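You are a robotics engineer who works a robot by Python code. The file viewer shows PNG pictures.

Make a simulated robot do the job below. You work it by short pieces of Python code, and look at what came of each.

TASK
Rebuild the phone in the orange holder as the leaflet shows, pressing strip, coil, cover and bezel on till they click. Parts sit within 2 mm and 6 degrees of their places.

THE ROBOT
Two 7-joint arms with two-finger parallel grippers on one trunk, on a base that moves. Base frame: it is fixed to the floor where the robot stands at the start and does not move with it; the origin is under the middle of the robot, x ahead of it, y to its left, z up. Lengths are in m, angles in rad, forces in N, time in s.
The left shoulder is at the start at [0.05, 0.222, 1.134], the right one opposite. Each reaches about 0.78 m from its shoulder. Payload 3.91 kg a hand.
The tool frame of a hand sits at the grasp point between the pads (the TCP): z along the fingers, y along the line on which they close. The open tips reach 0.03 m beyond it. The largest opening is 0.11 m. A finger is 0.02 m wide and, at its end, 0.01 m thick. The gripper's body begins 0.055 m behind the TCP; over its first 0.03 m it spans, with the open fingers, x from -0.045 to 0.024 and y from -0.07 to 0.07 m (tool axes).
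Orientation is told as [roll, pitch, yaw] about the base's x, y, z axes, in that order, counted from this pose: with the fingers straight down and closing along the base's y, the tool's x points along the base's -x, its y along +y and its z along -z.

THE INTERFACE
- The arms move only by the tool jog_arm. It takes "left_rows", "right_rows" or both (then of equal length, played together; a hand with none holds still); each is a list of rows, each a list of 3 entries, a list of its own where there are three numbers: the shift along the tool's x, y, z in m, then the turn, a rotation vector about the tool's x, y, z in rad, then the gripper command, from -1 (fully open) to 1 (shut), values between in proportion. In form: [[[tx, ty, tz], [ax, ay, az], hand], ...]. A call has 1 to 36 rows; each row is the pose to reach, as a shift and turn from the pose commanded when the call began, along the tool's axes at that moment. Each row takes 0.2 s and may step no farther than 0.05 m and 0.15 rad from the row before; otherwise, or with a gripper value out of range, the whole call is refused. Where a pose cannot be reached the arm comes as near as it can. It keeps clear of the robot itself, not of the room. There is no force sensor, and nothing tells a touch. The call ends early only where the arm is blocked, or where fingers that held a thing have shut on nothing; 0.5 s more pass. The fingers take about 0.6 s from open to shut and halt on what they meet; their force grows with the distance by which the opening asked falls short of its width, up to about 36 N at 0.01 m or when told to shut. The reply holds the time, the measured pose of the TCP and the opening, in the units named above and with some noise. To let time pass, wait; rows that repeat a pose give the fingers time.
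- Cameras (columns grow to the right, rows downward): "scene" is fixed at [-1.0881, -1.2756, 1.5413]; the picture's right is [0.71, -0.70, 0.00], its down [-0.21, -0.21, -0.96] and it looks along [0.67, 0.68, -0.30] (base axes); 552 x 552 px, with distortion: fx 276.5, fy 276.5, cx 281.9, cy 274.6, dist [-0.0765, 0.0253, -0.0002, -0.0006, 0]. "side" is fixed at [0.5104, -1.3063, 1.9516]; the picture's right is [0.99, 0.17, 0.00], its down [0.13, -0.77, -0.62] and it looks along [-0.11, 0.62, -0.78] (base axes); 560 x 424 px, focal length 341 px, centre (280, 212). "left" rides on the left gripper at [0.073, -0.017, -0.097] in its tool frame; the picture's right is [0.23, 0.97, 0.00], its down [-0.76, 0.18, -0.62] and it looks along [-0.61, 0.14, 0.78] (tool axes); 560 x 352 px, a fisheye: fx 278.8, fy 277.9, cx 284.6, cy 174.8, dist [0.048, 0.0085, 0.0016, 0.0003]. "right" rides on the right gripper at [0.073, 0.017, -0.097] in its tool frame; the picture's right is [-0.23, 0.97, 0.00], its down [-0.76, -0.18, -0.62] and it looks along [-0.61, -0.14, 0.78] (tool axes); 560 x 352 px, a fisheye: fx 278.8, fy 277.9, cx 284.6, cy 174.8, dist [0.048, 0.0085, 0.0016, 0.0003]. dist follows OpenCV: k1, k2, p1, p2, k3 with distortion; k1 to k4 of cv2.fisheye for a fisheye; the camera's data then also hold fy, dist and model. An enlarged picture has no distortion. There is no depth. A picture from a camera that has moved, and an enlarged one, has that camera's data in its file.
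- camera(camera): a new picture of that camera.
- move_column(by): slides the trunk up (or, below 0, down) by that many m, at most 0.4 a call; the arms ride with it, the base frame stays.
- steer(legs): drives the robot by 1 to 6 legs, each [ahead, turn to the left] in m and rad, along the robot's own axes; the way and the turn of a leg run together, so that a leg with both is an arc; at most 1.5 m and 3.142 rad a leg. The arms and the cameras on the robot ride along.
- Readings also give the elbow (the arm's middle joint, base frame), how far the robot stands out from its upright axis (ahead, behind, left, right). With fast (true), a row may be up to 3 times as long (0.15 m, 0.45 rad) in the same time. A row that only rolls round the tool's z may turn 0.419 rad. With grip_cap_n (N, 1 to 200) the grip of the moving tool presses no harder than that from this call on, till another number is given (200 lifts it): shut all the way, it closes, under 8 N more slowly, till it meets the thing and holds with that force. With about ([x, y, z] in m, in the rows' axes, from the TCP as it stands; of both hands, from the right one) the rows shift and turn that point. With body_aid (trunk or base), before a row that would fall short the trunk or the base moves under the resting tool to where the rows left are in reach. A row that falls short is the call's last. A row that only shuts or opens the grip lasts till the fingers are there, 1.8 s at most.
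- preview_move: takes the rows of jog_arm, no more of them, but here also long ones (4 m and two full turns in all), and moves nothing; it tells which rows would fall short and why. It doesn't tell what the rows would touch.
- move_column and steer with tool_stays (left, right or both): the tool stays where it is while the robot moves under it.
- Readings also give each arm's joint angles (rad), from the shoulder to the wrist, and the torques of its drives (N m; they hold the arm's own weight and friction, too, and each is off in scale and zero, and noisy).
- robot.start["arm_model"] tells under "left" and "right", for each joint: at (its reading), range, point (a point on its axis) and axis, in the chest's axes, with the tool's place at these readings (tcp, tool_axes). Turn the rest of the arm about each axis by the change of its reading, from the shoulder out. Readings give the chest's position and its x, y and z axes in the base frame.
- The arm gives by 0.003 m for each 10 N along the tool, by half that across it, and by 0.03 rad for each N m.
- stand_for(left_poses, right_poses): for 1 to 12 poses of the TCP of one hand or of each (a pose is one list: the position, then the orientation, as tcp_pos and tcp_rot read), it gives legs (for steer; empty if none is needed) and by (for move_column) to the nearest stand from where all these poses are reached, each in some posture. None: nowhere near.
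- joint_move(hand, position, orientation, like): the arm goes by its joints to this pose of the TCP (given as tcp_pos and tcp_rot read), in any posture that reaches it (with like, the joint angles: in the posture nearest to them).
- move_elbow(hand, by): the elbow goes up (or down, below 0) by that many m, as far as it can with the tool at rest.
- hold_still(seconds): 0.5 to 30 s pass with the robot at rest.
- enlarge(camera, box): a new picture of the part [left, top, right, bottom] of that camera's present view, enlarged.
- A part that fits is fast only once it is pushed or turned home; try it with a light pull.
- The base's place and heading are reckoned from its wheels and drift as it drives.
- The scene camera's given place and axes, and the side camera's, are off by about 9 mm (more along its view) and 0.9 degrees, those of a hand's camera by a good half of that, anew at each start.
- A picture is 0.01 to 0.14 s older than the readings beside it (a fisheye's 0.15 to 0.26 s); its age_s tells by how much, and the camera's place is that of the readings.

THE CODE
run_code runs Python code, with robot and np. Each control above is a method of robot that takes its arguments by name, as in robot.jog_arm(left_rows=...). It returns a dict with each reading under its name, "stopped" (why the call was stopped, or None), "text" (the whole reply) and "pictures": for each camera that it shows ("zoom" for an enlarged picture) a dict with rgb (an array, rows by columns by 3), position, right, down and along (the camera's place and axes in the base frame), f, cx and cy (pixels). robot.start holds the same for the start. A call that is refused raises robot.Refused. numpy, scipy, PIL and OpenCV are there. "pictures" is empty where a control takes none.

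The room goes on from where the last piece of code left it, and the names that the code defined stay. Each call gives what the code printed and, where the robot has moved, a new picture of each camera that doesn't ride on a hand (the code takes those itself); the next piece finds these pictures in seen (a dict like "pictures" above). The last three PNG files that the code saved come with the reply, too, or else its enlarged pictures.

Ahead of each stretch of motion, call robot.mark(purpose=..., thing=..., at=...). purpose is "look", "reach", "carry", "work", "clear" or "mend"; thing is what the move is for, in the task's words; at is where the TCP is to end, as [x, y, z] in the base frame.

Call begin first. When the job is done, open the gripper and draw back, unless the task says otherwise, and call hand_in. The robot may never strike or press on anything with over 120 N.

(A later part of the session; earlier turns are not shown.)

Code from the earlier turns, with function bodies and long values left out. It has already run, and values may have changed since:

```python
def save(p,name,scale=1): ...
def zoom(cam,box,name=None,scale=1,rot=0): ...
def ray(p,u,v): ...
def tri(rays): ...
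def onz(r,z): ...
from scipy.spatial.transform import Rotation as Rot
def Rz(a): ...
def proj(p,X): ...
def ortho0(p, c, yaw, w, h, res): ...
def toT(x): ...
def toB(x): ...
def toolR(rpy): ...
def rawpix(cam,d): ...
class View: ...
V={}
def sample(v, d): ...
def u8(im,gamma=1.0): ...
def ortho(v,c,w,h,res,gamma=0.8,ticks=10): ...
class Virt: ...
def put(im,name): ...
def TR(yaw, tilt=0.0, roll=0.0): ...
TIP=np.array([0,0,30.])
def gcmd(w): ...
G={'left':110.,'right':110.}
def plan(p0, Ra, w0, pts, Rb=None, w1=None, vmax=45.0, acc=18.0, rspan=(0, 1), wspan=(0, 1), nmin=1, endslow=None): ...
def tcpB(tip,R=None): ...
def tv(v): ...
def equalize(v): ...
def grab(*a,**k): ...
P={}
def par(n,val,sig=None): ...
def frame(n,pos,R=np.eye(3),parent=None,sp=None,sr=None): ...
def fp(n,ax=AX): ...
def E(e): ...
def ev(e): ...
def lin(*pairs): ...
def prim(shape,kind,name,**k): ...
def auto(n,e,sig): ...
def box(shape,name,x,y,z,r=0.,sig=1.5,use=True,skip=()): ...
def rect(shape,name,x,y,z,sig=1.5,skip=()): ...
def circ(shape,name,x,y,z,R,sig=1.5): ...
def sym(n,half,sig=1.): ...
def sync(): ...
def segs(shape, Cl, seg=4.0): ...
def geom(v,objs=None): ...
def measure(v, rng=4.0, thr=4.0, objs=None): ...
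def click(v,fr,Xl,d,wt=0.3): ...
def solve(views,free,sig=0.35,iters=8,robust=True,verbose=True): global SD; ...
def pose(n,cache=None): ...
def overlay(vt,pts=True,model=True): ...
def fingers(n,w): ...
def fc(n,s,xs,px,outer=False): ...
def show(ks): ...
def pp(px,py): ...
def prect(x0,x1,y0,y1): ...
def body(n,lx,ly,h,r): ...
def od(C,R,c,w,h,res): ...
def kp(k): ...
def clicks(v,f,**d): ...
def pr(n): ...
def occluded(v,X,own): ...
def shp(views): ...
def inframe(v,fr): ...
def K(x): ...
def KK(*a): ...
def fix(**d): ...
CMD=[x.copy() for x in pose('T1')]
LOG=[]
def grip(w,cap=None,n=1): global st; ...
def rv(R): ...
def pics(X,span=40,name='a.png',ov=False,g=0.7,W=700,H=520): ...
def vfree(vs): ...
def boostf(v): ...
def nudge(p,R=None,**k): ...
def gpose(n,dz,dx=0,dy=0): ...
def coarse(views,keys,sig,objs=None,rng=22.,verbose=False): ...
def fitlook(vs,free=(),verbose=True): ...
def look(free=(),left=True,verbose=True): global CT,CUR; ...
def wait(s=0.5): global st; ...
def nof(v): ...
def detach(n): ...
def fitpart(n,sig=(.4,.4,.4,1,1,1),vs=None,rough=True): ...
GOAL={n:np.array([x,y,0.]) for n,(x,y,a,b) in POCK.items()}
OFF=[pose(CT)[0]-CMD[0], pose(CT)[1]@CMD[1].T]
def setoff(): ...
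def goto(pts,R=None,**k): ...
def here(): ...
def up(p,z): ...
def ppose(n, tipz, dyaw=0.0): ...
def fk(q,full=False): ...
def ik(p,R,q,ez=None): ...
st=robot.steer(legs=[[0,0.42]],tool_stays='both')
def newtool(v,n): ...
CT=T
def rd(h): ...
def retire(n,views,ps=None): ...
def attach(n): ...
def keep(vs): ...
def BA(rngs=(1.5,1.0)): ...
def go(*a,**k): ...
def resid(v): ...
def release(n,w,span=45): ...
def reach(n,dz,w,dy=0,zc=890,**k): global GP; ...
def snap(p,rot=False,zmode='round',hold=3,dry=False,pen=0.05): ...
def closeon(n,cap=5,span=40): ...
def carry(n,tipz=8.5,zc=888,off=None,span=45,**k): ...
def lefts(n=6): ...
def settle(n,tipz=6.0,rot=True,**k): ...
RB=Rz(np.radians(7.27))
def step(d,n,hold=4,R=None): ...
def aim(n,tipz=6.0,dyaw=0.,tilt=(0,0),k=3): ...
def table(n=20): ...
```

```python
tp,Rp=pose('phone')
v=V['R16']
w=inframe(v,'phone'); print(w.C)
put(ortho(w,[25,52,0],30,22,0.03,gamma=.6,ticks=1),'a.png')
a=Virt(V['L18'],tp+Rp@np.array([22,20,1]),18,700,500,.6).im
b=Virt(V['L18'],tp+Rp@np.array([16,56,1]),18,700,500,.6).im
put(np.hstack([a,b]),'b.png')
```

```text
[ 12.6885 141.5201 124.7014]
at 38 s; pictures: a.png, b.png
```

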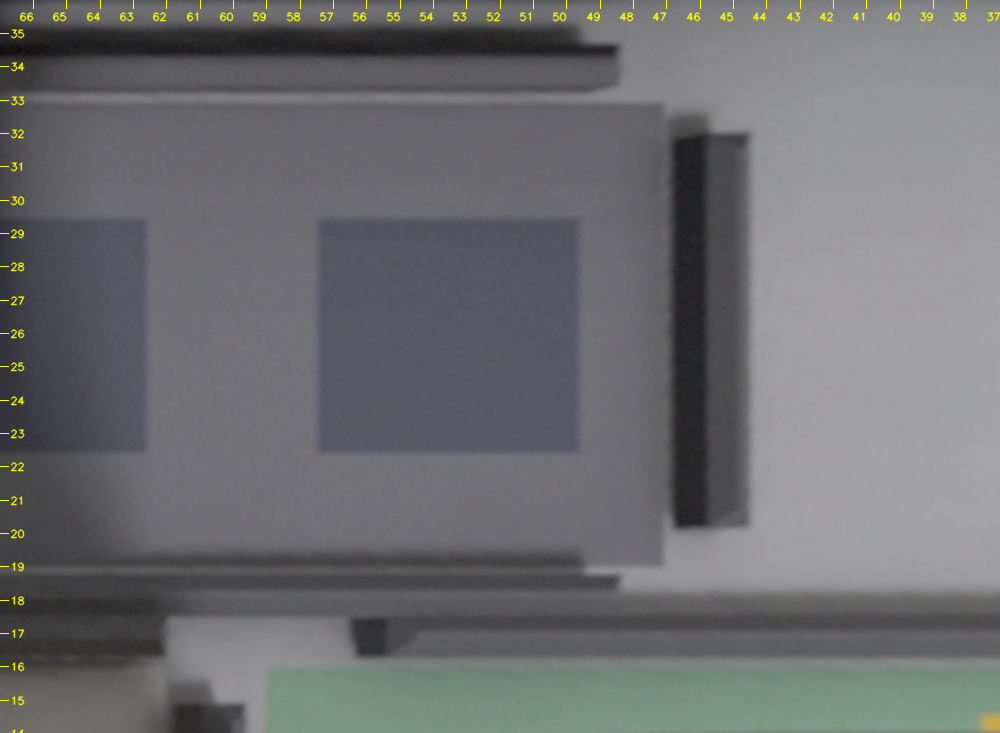

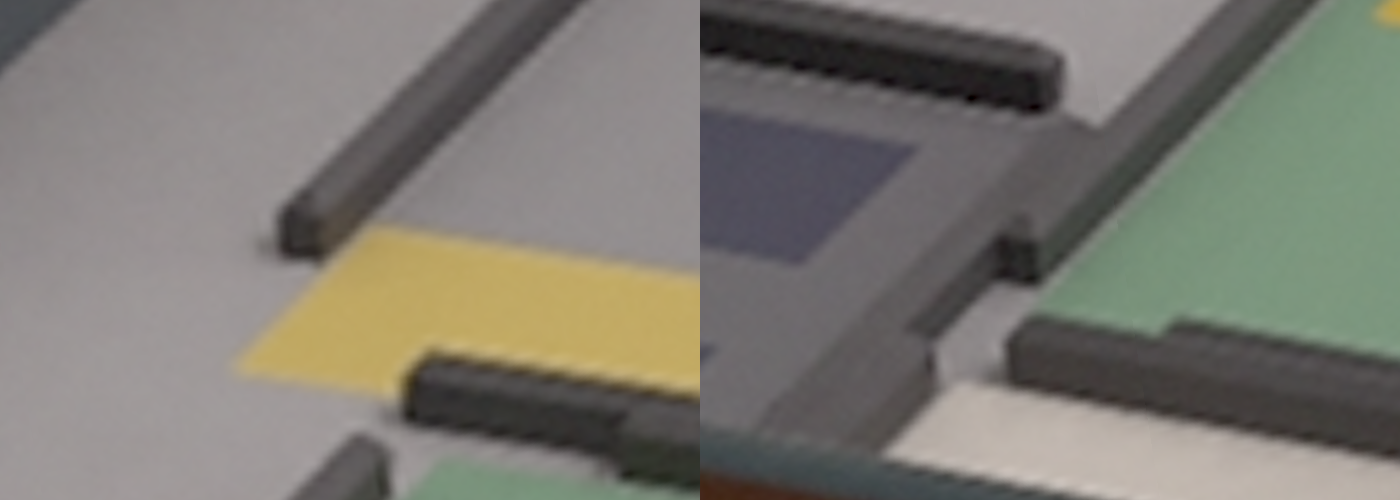

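```python
step([0,-.68,0],'ear')
```

```text
rows 5 t 38.8 stopped None read [707.6 -33.9 860. ] w 0.0135 chest z 1.1328
R26:73/0.27 L26:340/0.12
T26 tip [706.34 -33.57 860.16] sd [0.02 0.03 0.04] rot [-0.01  0.06  0.3 ] | -cmd [ 0.2   0.27 -0.16] [-0.01  0.06 -0.35] | -read [-0.97 -0.44  0.15 -0.03  0.06 -0.05] w 13.61 -0.01
ear [(9, 0.11), (6, 0.07)] sd [0.07 0.08 0.09 1.36 0.61 0.94]
  in hand [0.96 0.14 2.71] rot(world axes) [-0.52 -0.06  0.04]
  from goal [ 0.32 -0.21  2.67] rot [-0.58  0.04 -0.16]
T25 T26 dcmd(base) [-0.09 -0.67  0.  ] [0. 0. 0.] dact [-0.08 -1.5  -0.04] [-0.01  0.06 -0.01] off [ 0.23  0.24 -0.16]
at 39 s; pictures: scene, side, a.png
```

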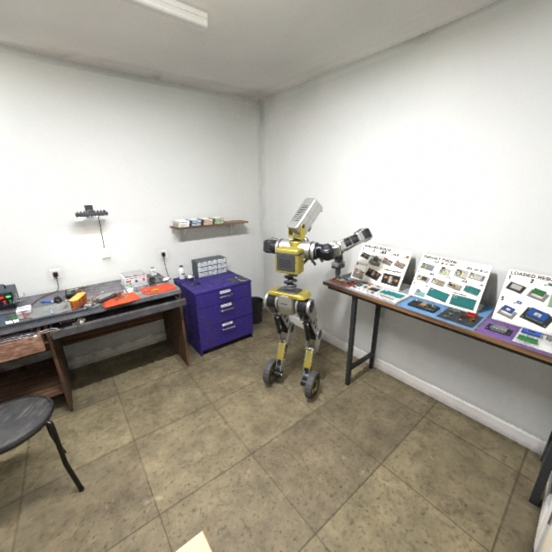

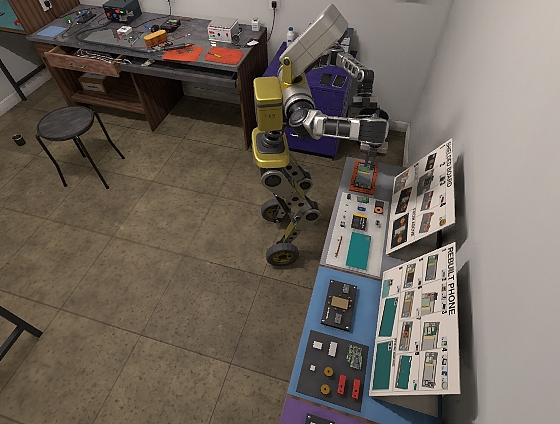

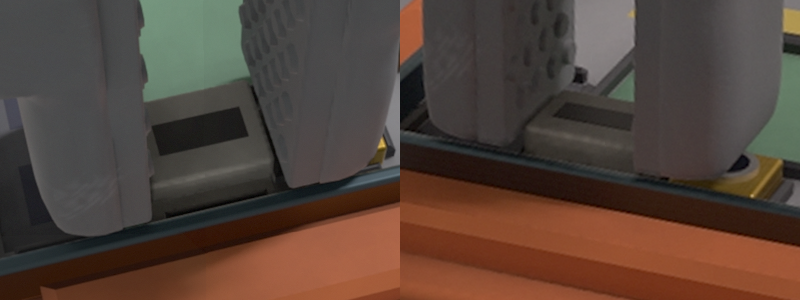

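```python
release('ear',19); table(1)
```

```text
grip t 39.6 None 0.0186
R27:71/0.26 L27:339/0.12
T27 tip [706.36 -33.44 860.26] sd [0.02 0.02 0.03] rot [-0.03 -0.05  0.67] | -cmd [ 0.22  0.4  -0.06] [-0.03 -0.05  0.01] | -read [-0.97 -0.13  0.42 -0.05  0.05 -0.  ] w 18.69 0.02
ear [(12, 0.16), (10, 0.12)] sd [0.04 0.05 0.06 0.55 0.71 0.55]
  from goal [ 0.09  0.08 -0.29] rot [-1.5  -0.32  0.3 ]
T26 T27 dcmd(base) [0. 0. 0.] [0. 0. 0.] dact [0.03 0.12 0.1 ] [-0.03 -0.11  0.36] off [ 0.26  0.36 -0.06]
at 40 s; pictures: scene, side, a.png
```

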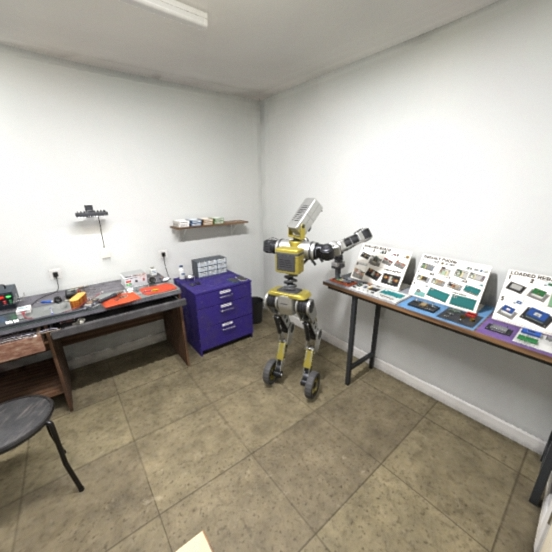

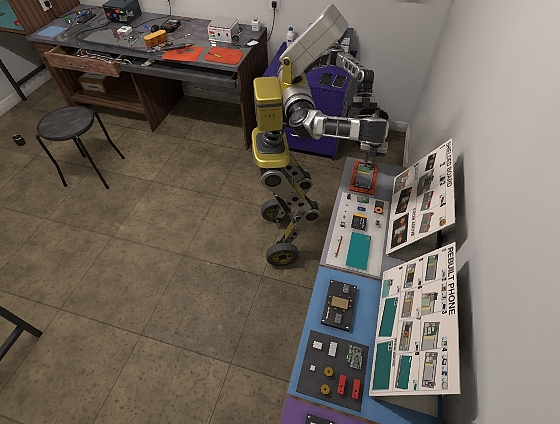

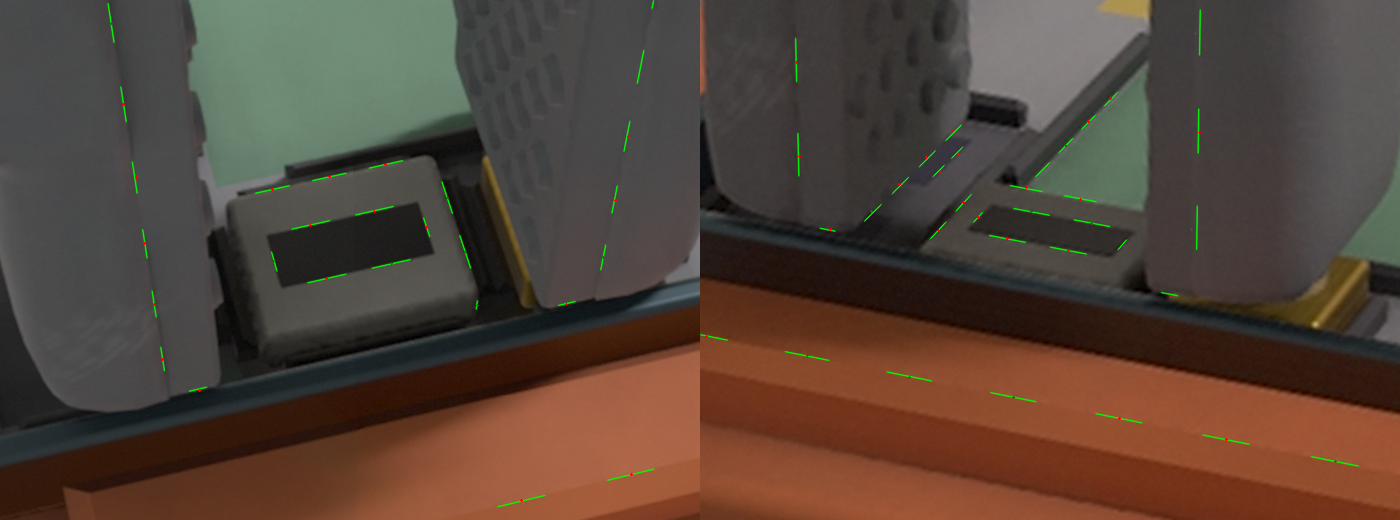

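```python
OFF[0]=np.array([-1.0,1.3,-0.9]); OFF[1]=np.eye(3)
reach('rcam',2.4,24); pics(pose('rcam')[0]+[0,0,3],45,W=500,H=350)
```

```text
rows 13 t 42.4 stopped None read [ 653.5 -239.9  855.6] w 0.025 chest z 1.1329
R28:187/0.16 L28:482/0.10
T28 tip [ 652.36 -239.93  855.87] sd [0.01 0.01 0.03] rot [0.01 0.13 0.68] | -cmd [ 0.35  1.6  -0.39] [0.01 0.13 0.27] | -read [-0.97 -0.36 -0.16  0.04  0.05 -0.03] w 24.84 -0.01
rcam [(42, 0.19), (44, 0.08)] sd [0.01 0.03 0.04 0.1  0.13 0.09]
  world [ 651.03 -240.23  853.  ] [ 0.05 -0.08  0.44]
part moved [0.01 0.01 0.04] | tip - wanted [1.35 0.3  0.51] [0.01 0.13 0.27] [-0.799, 1.1, 0.74, 2.398, -1.873, 1.731, -0.696]
at 42 s; pictures: scene, side, a.png
```

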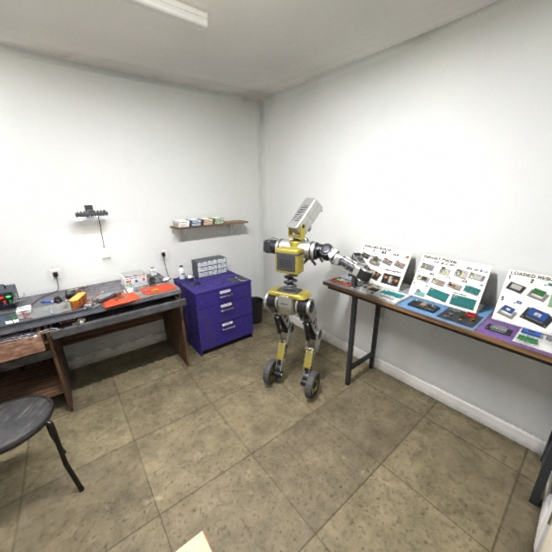

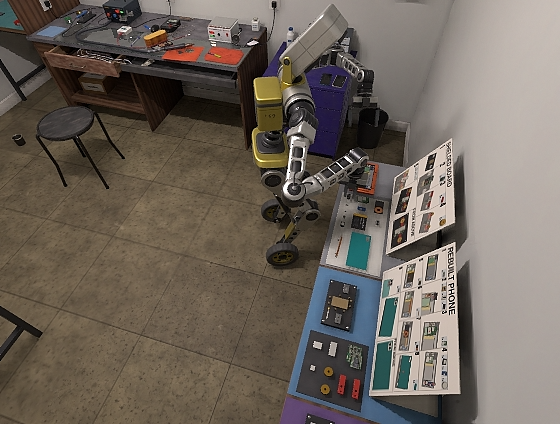

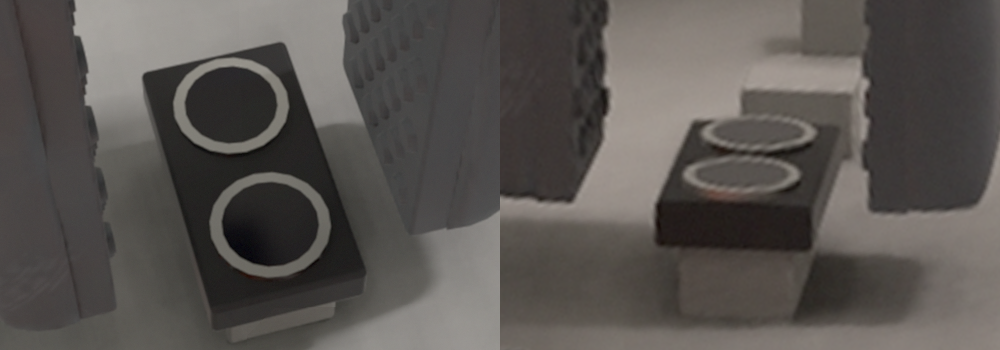

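```python
def closeon(n,d=(0,0,0),cap=5,span=45,wmid=None):
    global st
    d=np.array(d,float); rows=[]
    sh=list(map(float,CMD[1].T@d/1000))
    if np.linalg.norm(d)>0: rows.append([sh,[0,0,0],gcmd(wmid or G['right']-3.5)])
    rows.append([sh,[0,0,0],1.0])
    st=robot.jog_arm(right_rows=rows,grip_cap_n=cap); G['right']=0; CMD[0]=CMD[0]+d
    print('close t',st['t'],st['stopped'],st['right_grip_width'])
    look(free=(n,)); attach(n); fitpart(n); pics(pose(n)[0]+[0,0,2],span,W=500,H=350); table(1)
closeon('rcam',[-.9,0,-.4])
```

```text
close t 44.1 None 0.0136
R29:143/0.18 L29:426/0.11
T29 tip [ 651.88 -240.81  854.92] sd [0.01 0.02 0.03] rot [0.   0.05 0.17] | -cmd [ 0.76  0.73 -0.94] [ 0.    0.05 -0.24] | -read [-0.85 -0.22 -0.89 -0.05  0.02  0.03] w 13.48 -0.01
rcam [(25, 0.13), (31, 0.2)] sd [0.04 0.04 0.05 0.47 0.16 0.14]
  in hand [0.28 0.08 1.57] rot(world axes) [0.28 1.53 0.12]
  world [ 651.95 -240.52  853.35] [0.28 1.59 0.29]
T28 T29 dcmd(base) [-0.89  0.11 -0.4 ] [0. 0. 0.] dact [-0.59 -0.81 -0.95] [-0.02 -0.08 -0.51] off [ 0.85  0.63 -0.94]
at 44 s; pictures: scene, side, a.png
```

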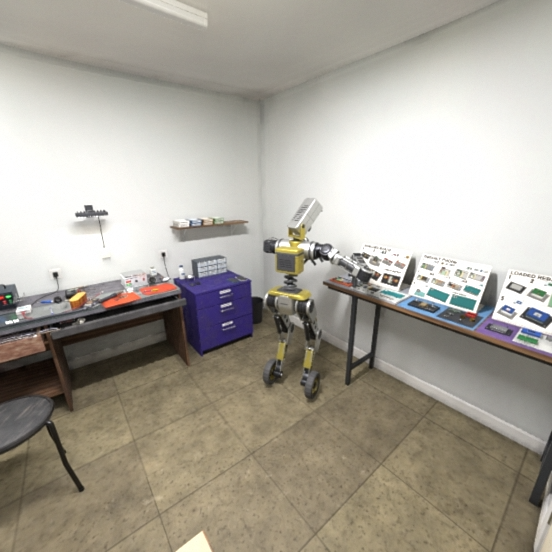

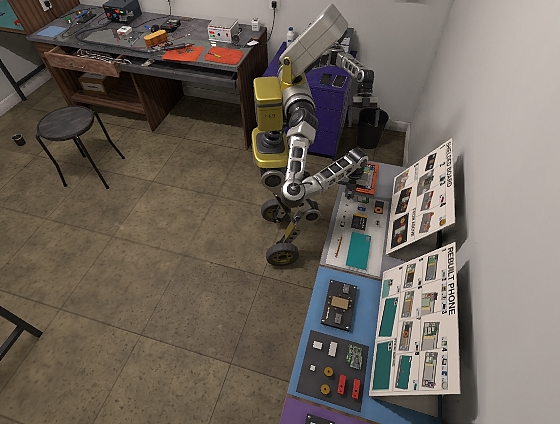

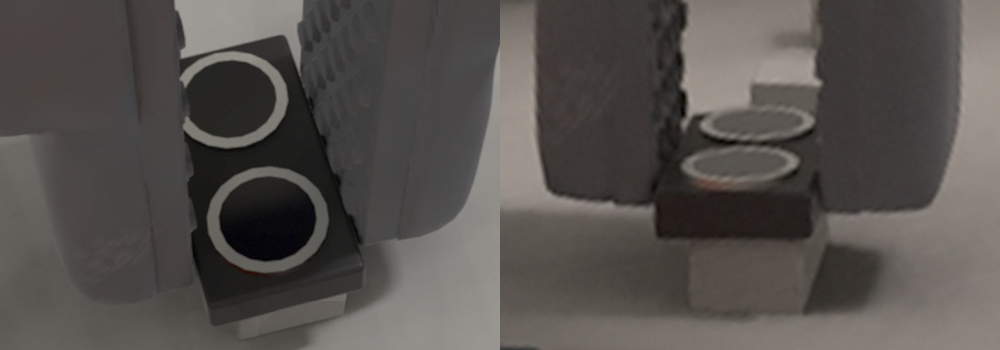

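```python
carry('rcam',7.3,off=[0.5,0.7,-0.2]); table(1)
```

```text
rows 14 t 47.0 stopped None read [726.  -40.8 860.3] w 0.0137 chest z 1.1326
chest moved [ 0.   0.  -0.3] [-1.0, 2.346, 0.67, 2.065, -1.412, 0.99, -0.127]
R30:87/0.27 L30:404/0.12
T30 tip [724.44 -40.77 860.58] sd [0.02 0.03 0.05] rot [-0.05 -0.06  0.66] | -cmd [ 1.79 -0.03 -1.7 ] [-0.05 -0.06  0.16] | -read [-0.81 -0.53 -0.5  -0.03  0.02  0.  ] w 13.64 0.0
rcam [(26, 0.24), (24, 0.17)] sd [0.03 0.04 0.04 0.42 0.15 0.14]
  in hand [0.42 0.04 1.35] rot(world axes) [0.46 2.2  0.25]
  from goal [ 1.25 -0.6   4.45] rot [0.36 2.19 0.41]
T29 T30 dcmd(base) [ 96.37 190.14   6.42] [0.   0.   0.09] dact [ 97.29 189.25   5.66] [-0.06 -0.1   0.49] off [ 1.77 -0.26 -1.7 ]
at 47 s; pictures: scene, side, a.png
```

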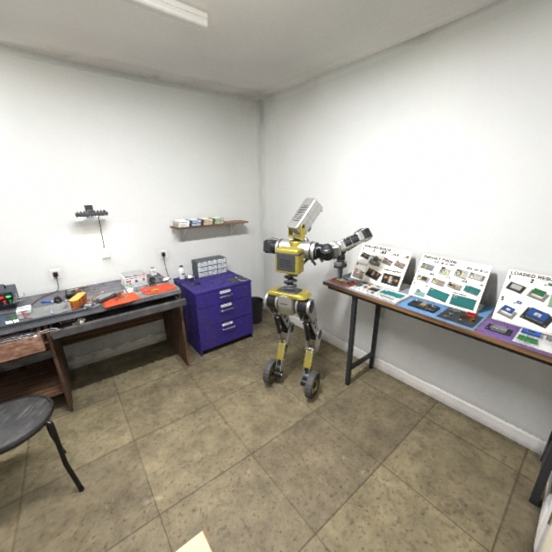

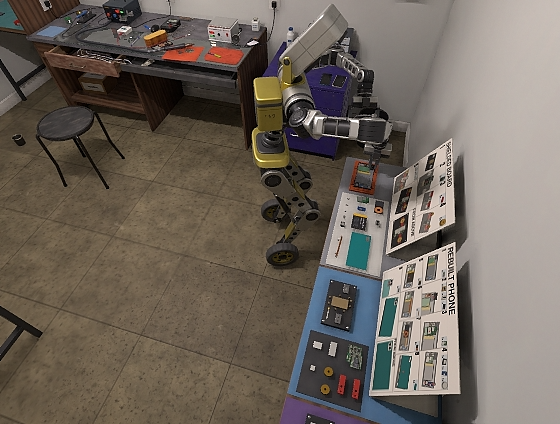

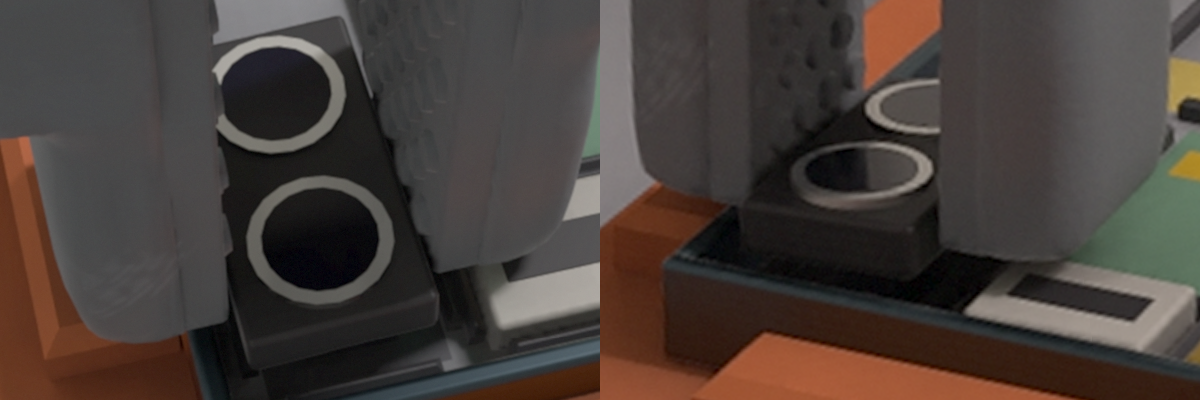

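```python
step([-.5,.25,-.6],'rcam')
```

```text
rows 5 t 48.1 stopped None read [724.3 -40.4 859.1] w 0.0137 chest z 1.1326
R31:90/0.32 L31:400/0.12
T31 tip [723.65 -40.08 860.77] sd [0.02 0.02 0.05] rot [ 0.05 -0.04  0.65] | -cmd [ 1.5   0.4  -0.92] [ 0.05 -0.04  0.15] | -read [-0.64 -0.72  0.44  0.01 -0.    0.01] w 13.63 0.0
rcam [(25, 0.23), (24, 0.16)] sd [0.03 0.04 0.04 0.43 0.15 0.14]
  in hand [0.33 0.02 1.5 ] rot(world axes) [0.32 2.16 0.2 ]
  from goal [ 0.45 -0.    4.49] rot [0.31 2.17 0.35]
T30 T31 dcmd(base) [-0.46  0.31 -0.6 ] [0. 0. 0.] dact [-0.69  0.78  0.18] [ 0.1  0.  -0. ] off [ 1.54  0.21 -0.92]
at 48 s; pictures: scene, side, a.png
```

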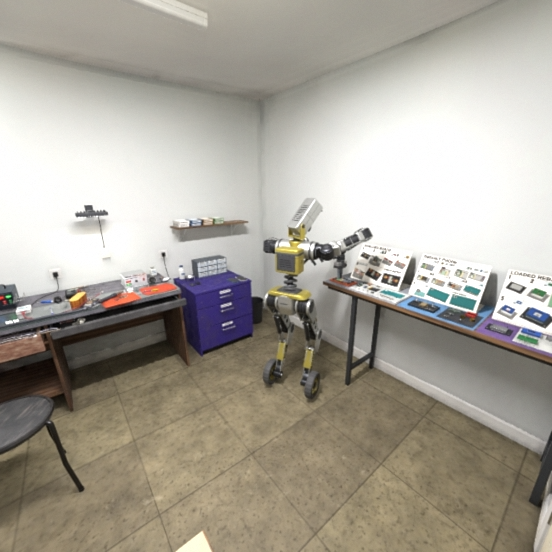

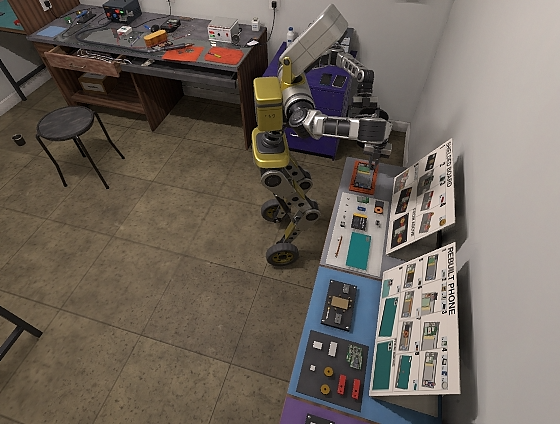

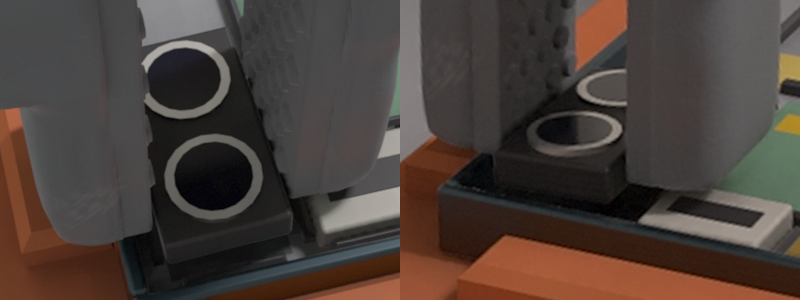

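```python
release('rcam',19); table(1)
```

```text
grip t 49.2 None 0.0197
R32:80/0.34 L32:396/0.13
T32 tip [723.65 -40.1  860.74] sd [0.02 0.03 0.04] rot [-0.   -0.03  0.67] | -cmd [ 1.5   0.38 -0.95] [-0.   -0.03  0.17] | -read [-0.7  -0.75  0.36 -0.04  0.01  0.03] w 19.7 -0.03
rcam [(38, 0.15), (27, 0.16)] sd [0.02 0.03 0.04 0.13 0.3  0.1 ]
  from goal [-0.17 -0.01 -0.04] rot [0.21 0.2  0.26]
T31 T32 dcmd(base) [0. 0. 0.] [0. 0. 0.] dact [-0.01 -0.02 -0.03] [-0.05  0.02  0.02] off [ 1.53  0.19 -0.95]
at 49 s; pictures: scene, side, a.png
```

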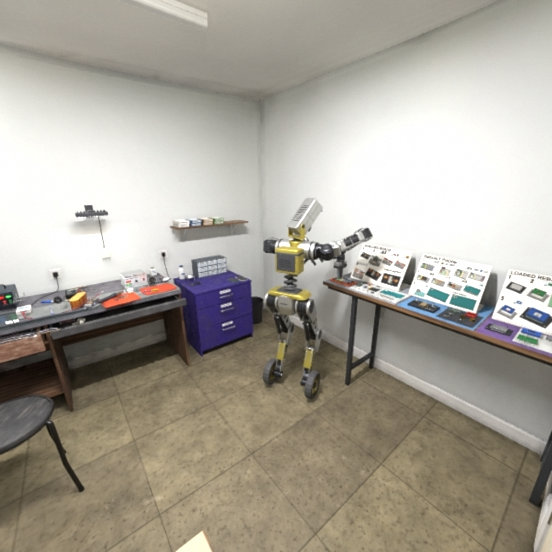

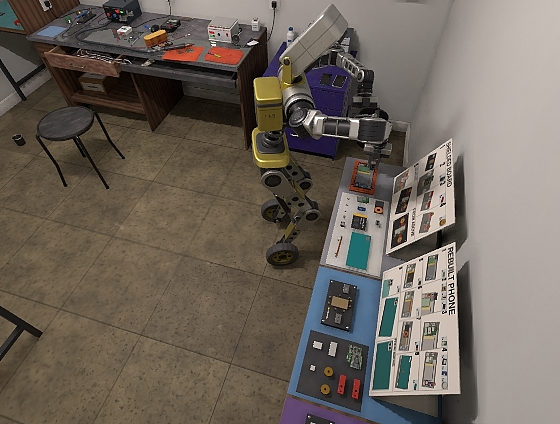

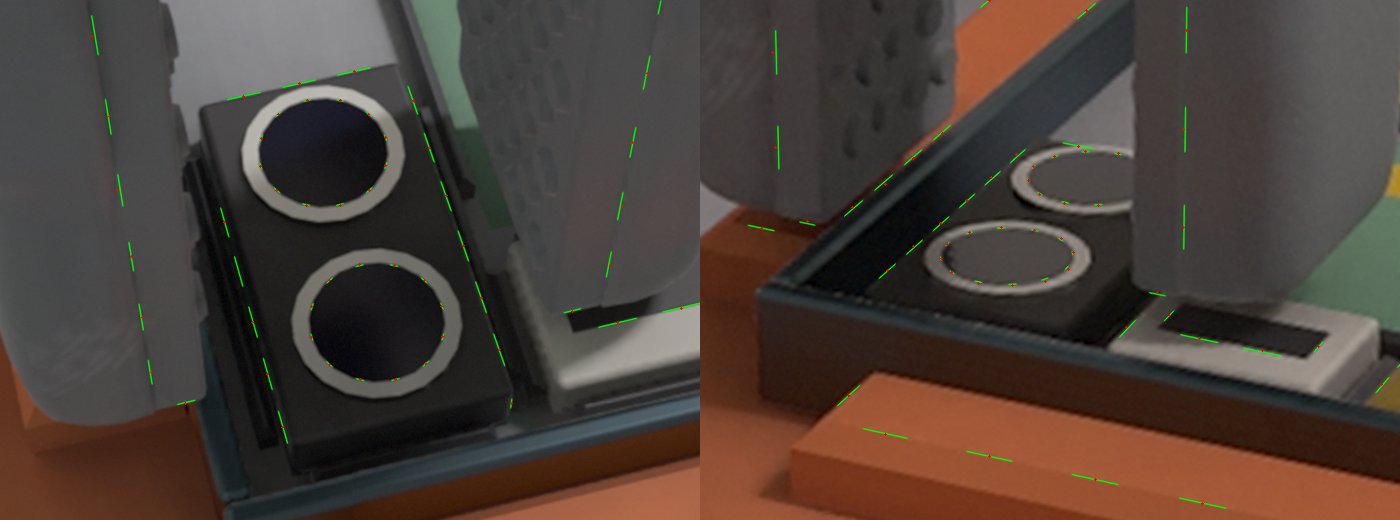

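```python
OFF[0]=np.array([0.8,0.9,-0.9])
reach('main',-0.5,60); pics(pose('main')[0],80,W=600,H=400,ov=True)
```

```text
rows 13 t 51.9 stopped None read [ 711.8 -241.1  852. ] w 0.0595 chest z 1.1314
R33:181/0.16 L33:444/0.11
T33 tip [ 709.61 -240.87  853.25] sd [0.01 0.01 0.02] rot [0.11 0.13 7.99] | -cmd [-1.8   0.87 -0.08] [ 0.1   0.14 -0.14] | -read [-1.06  0.    0.08  0.04  0.04  0.09] w 59.54 0.05
main [(45, 0.16), (44, 0.11)] sd [0.01 0.03 0.04 0.08 0.08 0.06]
  world [ 712.21 -240.79  852.96] [ 0.17 -0.09  8.06]
part moved [-0.01  0.05  0.03] | tip - wanted [-2.6  -0.03  0.82] [ 0.1   0.14 -0.14] [-0.567, 1.241, 0.522, 2.183, -1.834, 1.672, -0.867]
at 52 s; pictures: scene, side, a.png
```

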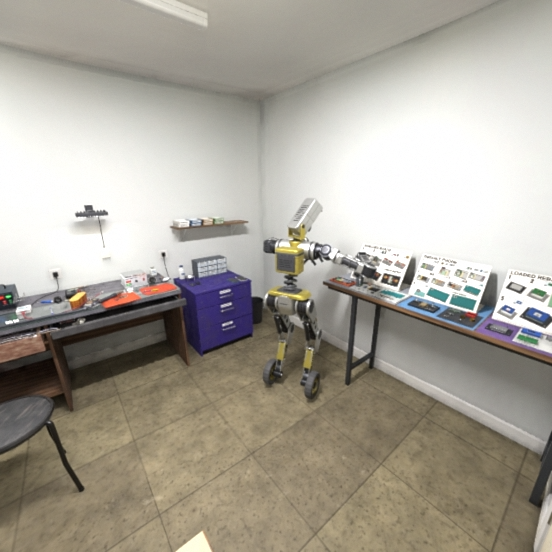

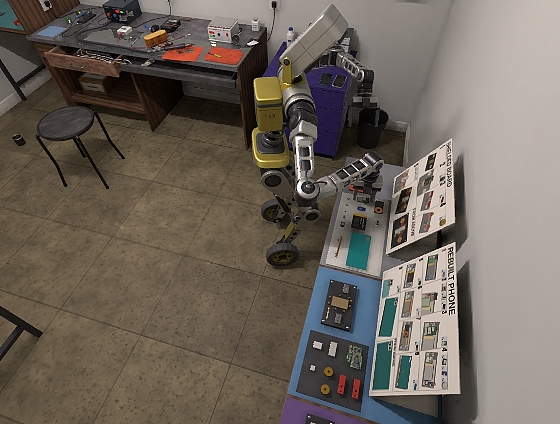

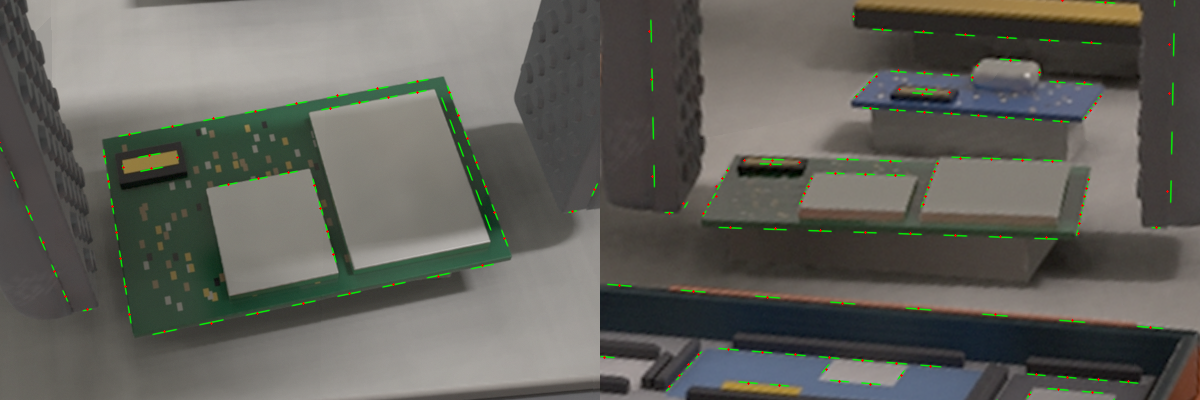

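```python
P['main:s1.x0']=-22.0
go([CMD[0]+[1.8,0,-.9]],w=55,hold=3); look(); table(1)
e=pose(CT)[0]-pose('main')[0]; print(e)
if -1.9<e[2]<0.1 and abs(e[0])<1.6: closeon('main',span=80)
else: pics(pose('main')[0],80,W=400,H=300)
```

```text
rows 4 t 52.8 stopped None read [ 714.2 -241.8  851.1] w 0.0558 chest z 1.1314
R34:191/0.18 L34:444/0.12
T34 tip [ 711.66 -241.3   852.01] sd [0.01 0.01 0.02] rot [0.1  0.08 7.95] | -cmd [-1.56  0.44 -0.43] [ 0.09  0.09 -0.18] | -read [-1.84  0.38  0.19  0.02  0.   -0.  ] w 55.74 0.01
T33 T34 dcmd(base) [ 1.79 -0.23 -0.9 ] [0. 0. 0.] dact [ 1.97 -0.69 -1.24] [-0.02 -0.05 -0.04] off [-1.49  0.63 -0.43]
[-0.5504 -0.5105 -0.954 ]
close t 53.8 None 0.0483
R35:149/0.17 L35:408/0.11
T35 tip [ 711.64 -241.29  851.97] sd [0.01 0.01 0.02] rot [0.02 0.06 7.93] | -cmd [-1.58  0.44 -0.46] [ 0.02  0.07 -0.2 ] | -read [-1.85  0.32  0.26 -0.06 -0.02 -0.02] w 48.28 -0.01
main [(40, 0.21), (32, 0.15)] sd [0.03 0.02 0.04 0.11 0.1  0.07]
  in hand [ 0.39  0.23 -0.96] rot(world axes) [ 0.01 -0.34  0.08]
  world [ 711.81 -240.87  852.93] [ 0.05 -0.27  8.01]
T34 T35 dcmd(base) [0. 0. 0.] [0. 0. 0.] dact [-0.02  0.01 -0.04] [-0.08 -0.01 -0.02] off [-1.51  0.64 -0.46]
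at 54 s; pictures: scene, side, a.png
```

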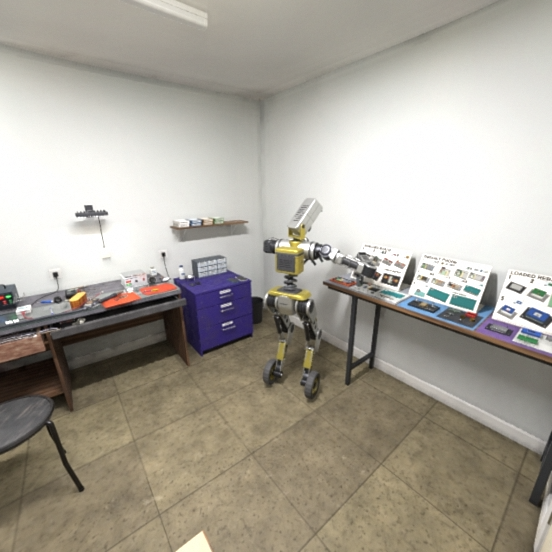

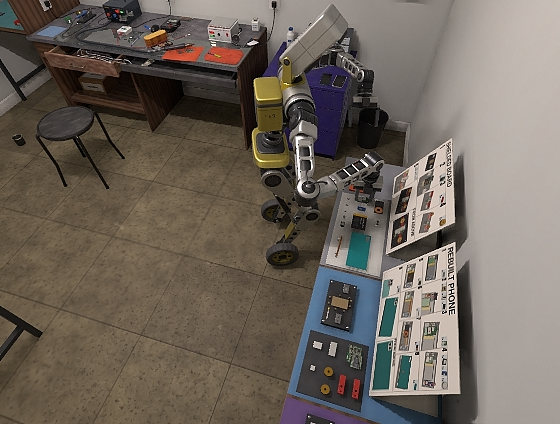

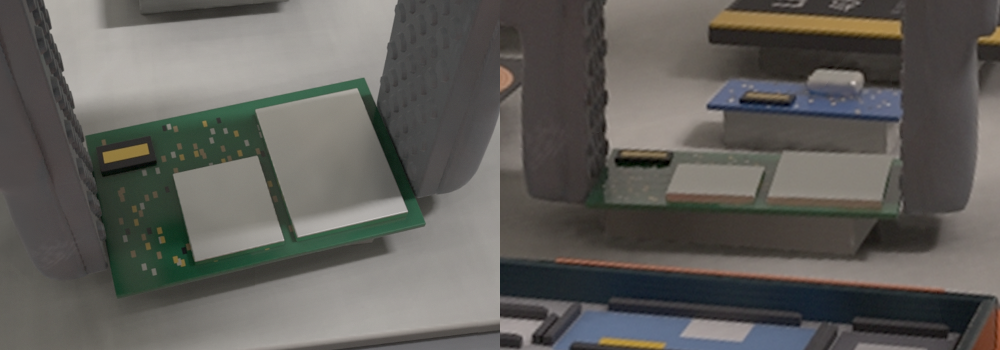

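```python
GOAL['main']=np.array([-8.5,44,0.])
carry('main',7.2,off=[-0.5,0.6,-0.6],span=70); table(1)
```

```text
rows 13 t 56.5 stopped None read [689.7 -58.  861.3] w 0.0483 chest z 1.1337
chest moved [-0.4  0.9  2.3] [-0.92, 2.297, 0.588, 2.225, -1.484, 0.96, -0.021]
R36:138/0.25 L36:312/0.13
T36 tip [688.17 -58.5  861.38] sd [0.01 0.01 0.03] rot [0.22 0.11 0.41] | -cmd [-0.97 -1.46 -1.16] [ 0.22  0.11 -0.09] | -read [-1.06 -0.88  0.01  0.    0.01  0.1 ] w 48.28 0.02
main [(39, 0.21), (32, 0.17)] sd [0.03 0.01 0.03 0.11 0.09 0.07]
  in hand [ 0.39  0.17 -1.1 ] rot(world axes) [ 0.1  -0.53  0.14]
  from goal [-0.54 -2.05  7.75] rot [ 0.27 -0.38  0.05]
T35 T36 dcmd(base) [ -0.51 186.25  10.11] [ 0.    0.   -7.62] dact [ -0.15 184.29   9.41] [ 0.2   0.03 -7.52] off [-1.15 -1.32 -1.16]
at 57 s; pictures: scene, side, a.png
```

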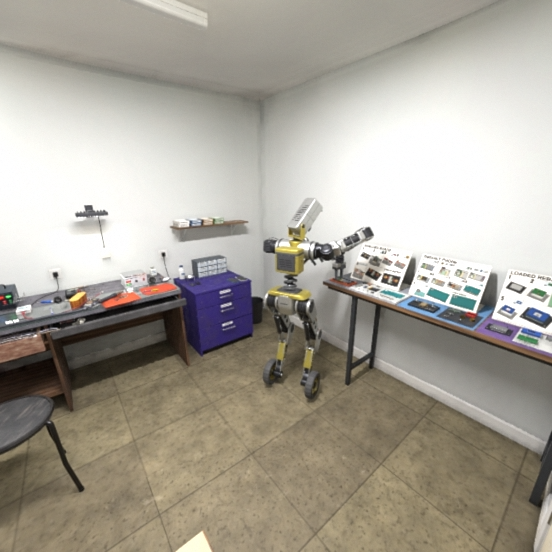

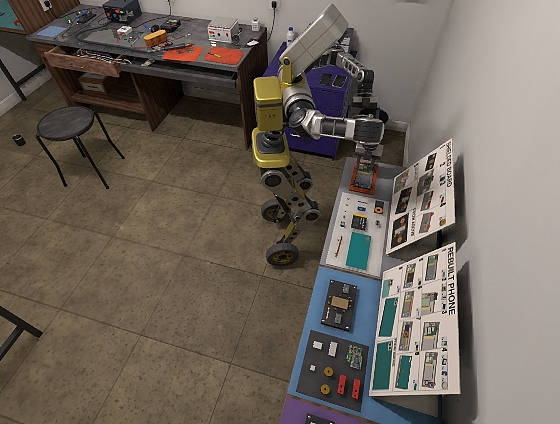

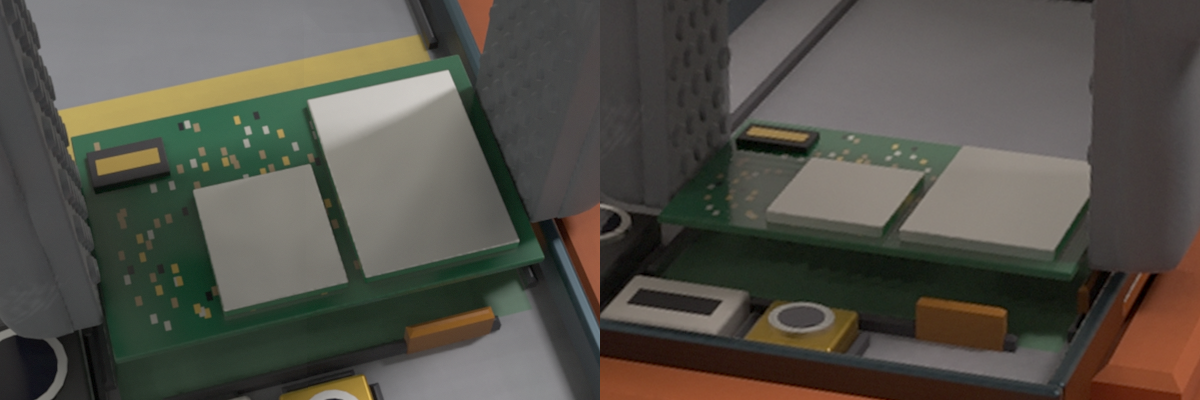

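```python
step([.35,1.5,-.8],'main')
```

```text
rows 5 t 57.6 stopped None read [690.4 -57.9 860.3] w 0.0483 chest z 1.1337
R37:128/0.25 L37:306/0.12
T37 tip [688.87 -57.67 860.49] sd [0.01 0.01 0.03] rot [0.2  0.05 0.44] | -cmd [-0.62 -2.13 -1.25] [ 0.2   0.05 -0.06] | -read [-1.2  -0.45 -0.24 -0.04 -0.01  0.13] w 48.29 0.01
main [(40, 0.21), (32, 0.17)] sd [0.02 0.01 0.03 0.1  0.09 0.07]
  in hand [ 0.37  0.16 -1.06] rot(world axes) [ 0.09 -0.52  0.15]
  from goal [ 0.15 -1.25  6.81] rot [ 0.23 -0.43  0.08]
T36 T37 dcmd(base) [ 0.54  1.44 -0.8 ] [0. 0. 0.] dact [ 0.8   0.73 -0.89] [-0.03 -0.05  0.03] off [-0.89 -2.04 -1.25]
at 58 s; pictures: scene, side, a.png
```

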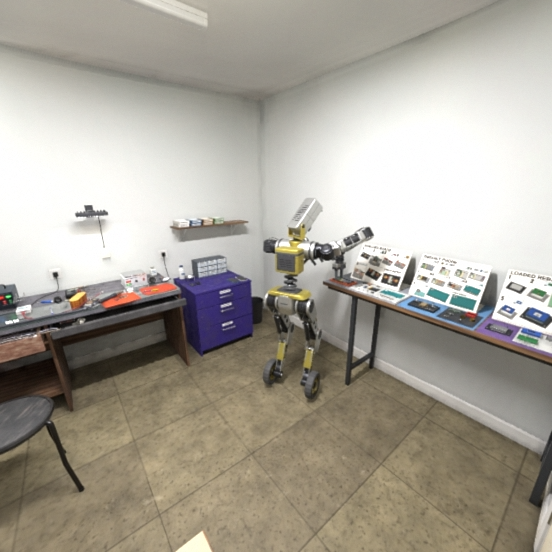

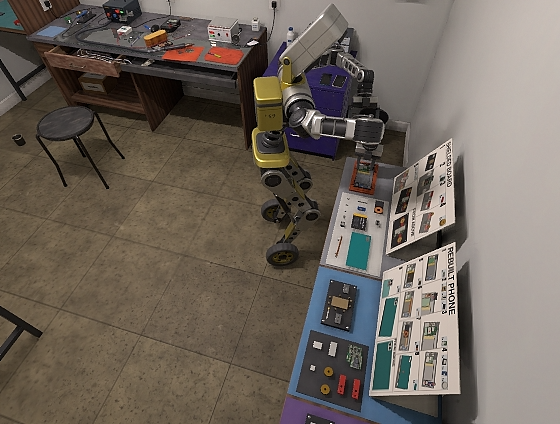

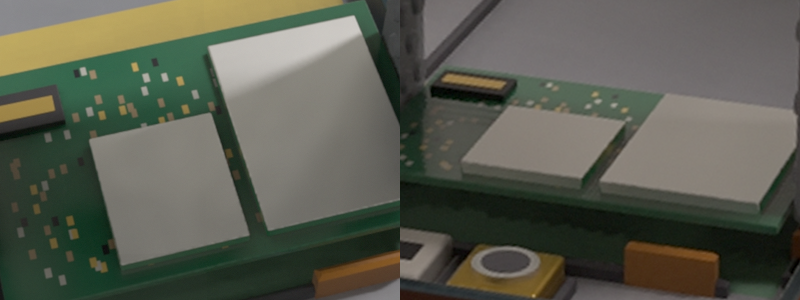

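```python
step([.1,.55,0],'main')
```

```text
rows 5 t 58.7 stopped None read [690.7 -57.  861.7] w 0.0483 chest z 1.1337
R38:127/0.26 L38:305/0.11
T38 tip [689.13 -55.86 861.52] sd [0.01 0.01 0.03] rot [0.2  0.05 0.44] | -cmd [-0.46 -0.87 -0.22] [ 0.2   0.05 -0.07] | -read [-1.23  0.21 -0.24 -0.02 -0.05  0.07] w 48.28 0.0
main [(39, 0.21), (32, 0.2)] sd [0.02 0.01 0.03 0.11 0.08 0.07]
  in hand [ 0.36  0.15 -1.03] rot(world axes) [ 0.04 -0.5   0.14]
  from goal [0.42 0.55 7.81] rot [ 0.19 -0.41  0.07]
T37 T38 dcmd(base) [0.17 0.53 0.  ] [0. 0. 0.] dact [0.49 1.77 1.03] [ 0.   -0.01 -0.  ] off [-0.57 -0.8  -0.22]
at 59 s; pictures: scene, side, a.png
```

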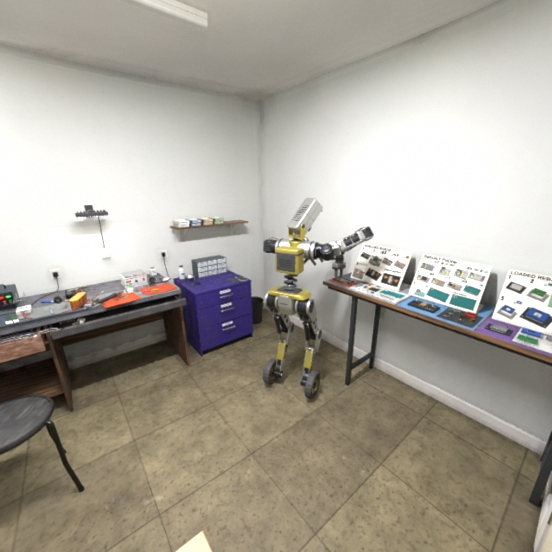

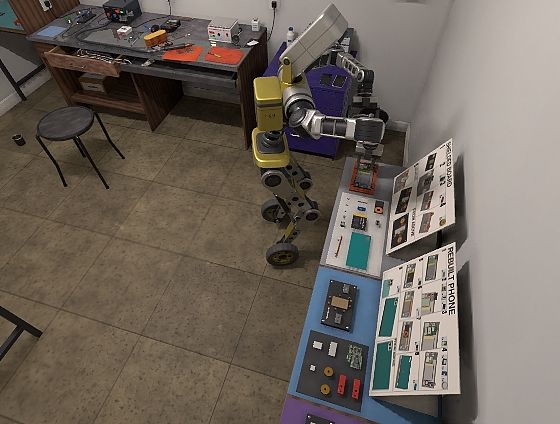

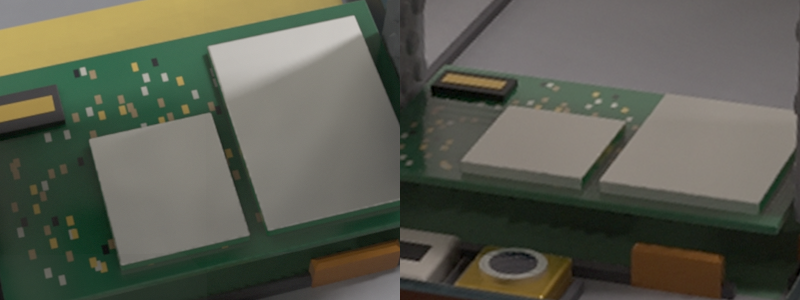

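```python
step([-.15,-.35,-.6],'main')
```

```text
rows 5 t 59.8 stopped None read [690.5 -57.2 860.8] w 0.0483 chest z 1.1337
R39:124/0.27 L39:305/0.12
T39 tip [689.07 -55.91 860.42] sd [0.01 0.01 0.03] rot [0.2  0.06 0.43] | -cmd [-0.37 -0.57 -0.72] [ 0.2   0.07 -0.07] | -read [-0.87 -0.06 -0.24 -0.03 -0.03  0.1 ] w 48.28 0.01
main [(39, 0.22), (32, 0.18)] sd [0.02 0.01 0.03 0.1  0.08 0.07]
  in hand [ 0.38  0.16 -1.07] rot(world axes) [ 0.05 -0.51  0.16]
  from goal [0.37 0.52 6.74] rot [ 0.2  -0.4   0.08]
T38 T39 dcmd(base) [-0.19 -0.33 -0.6 ] [0. 0. 0.] dact [-0.07 -0.05 -1.11] [ 0.    0.02 -0.  ] off [-0.44 -0.52 -0.72]
at 60 s; pictures: scene, side, a.png
```

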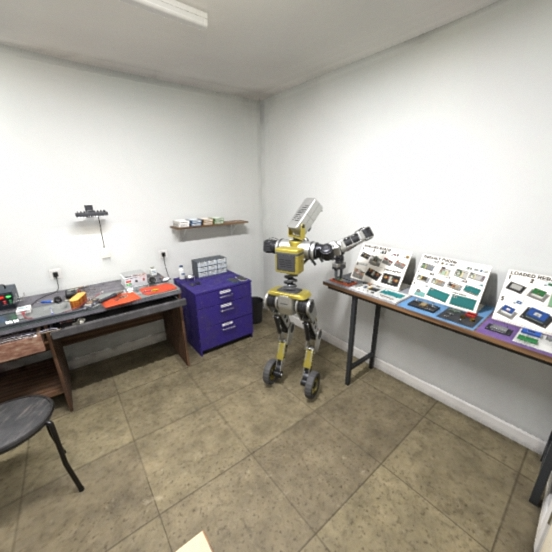

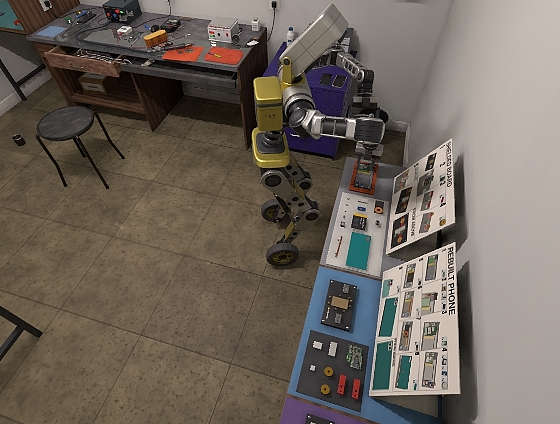

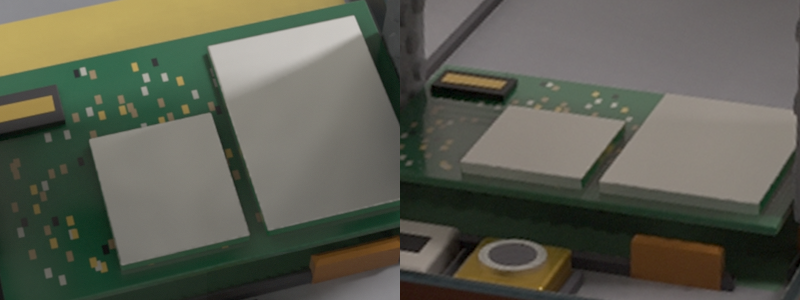

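```python
step([-.27,-.36,0],'main')
```

```text
rows 5 t 60.9 stopped None read [689.9 -57.6 858.9] w 0.0483 chest z 1.1337
R40:124/0.25 L40:302/0.12
T40 tip [688.4  -56.71 860.39] sd [0.01 0.01 0.03] rot [0.2  0.08 0.44] | -cmd [-0.77 -1.01 -0.75] [ 0.2   0.08 -0.07] | -read [-0.93 -0.03  0.57  0.   -0.05  0.05] w 48.28 0.01
main [(39, 0.21), (32, 0.12)] sd [0.02 0.01 0.03 0.1  0.08 0.07]
  in hand [ 0.4   0.17 -1.11] rot(world axes) [ 0.1  -0.53  0.15]
  from goal [-0.3  -0.25  6.76] rot [ 0.24 -0.41  0.08]
T39 T40 dcmd(base) [-0.31 -0.32  0.  ] [0. 0. 0.] dact [-0.77 -0.71 -0.03] [-0.    0.01  0.  ] off [-0.9  -0.9  -0.75]
at 61 s; pictures: scene, side, a.png
```

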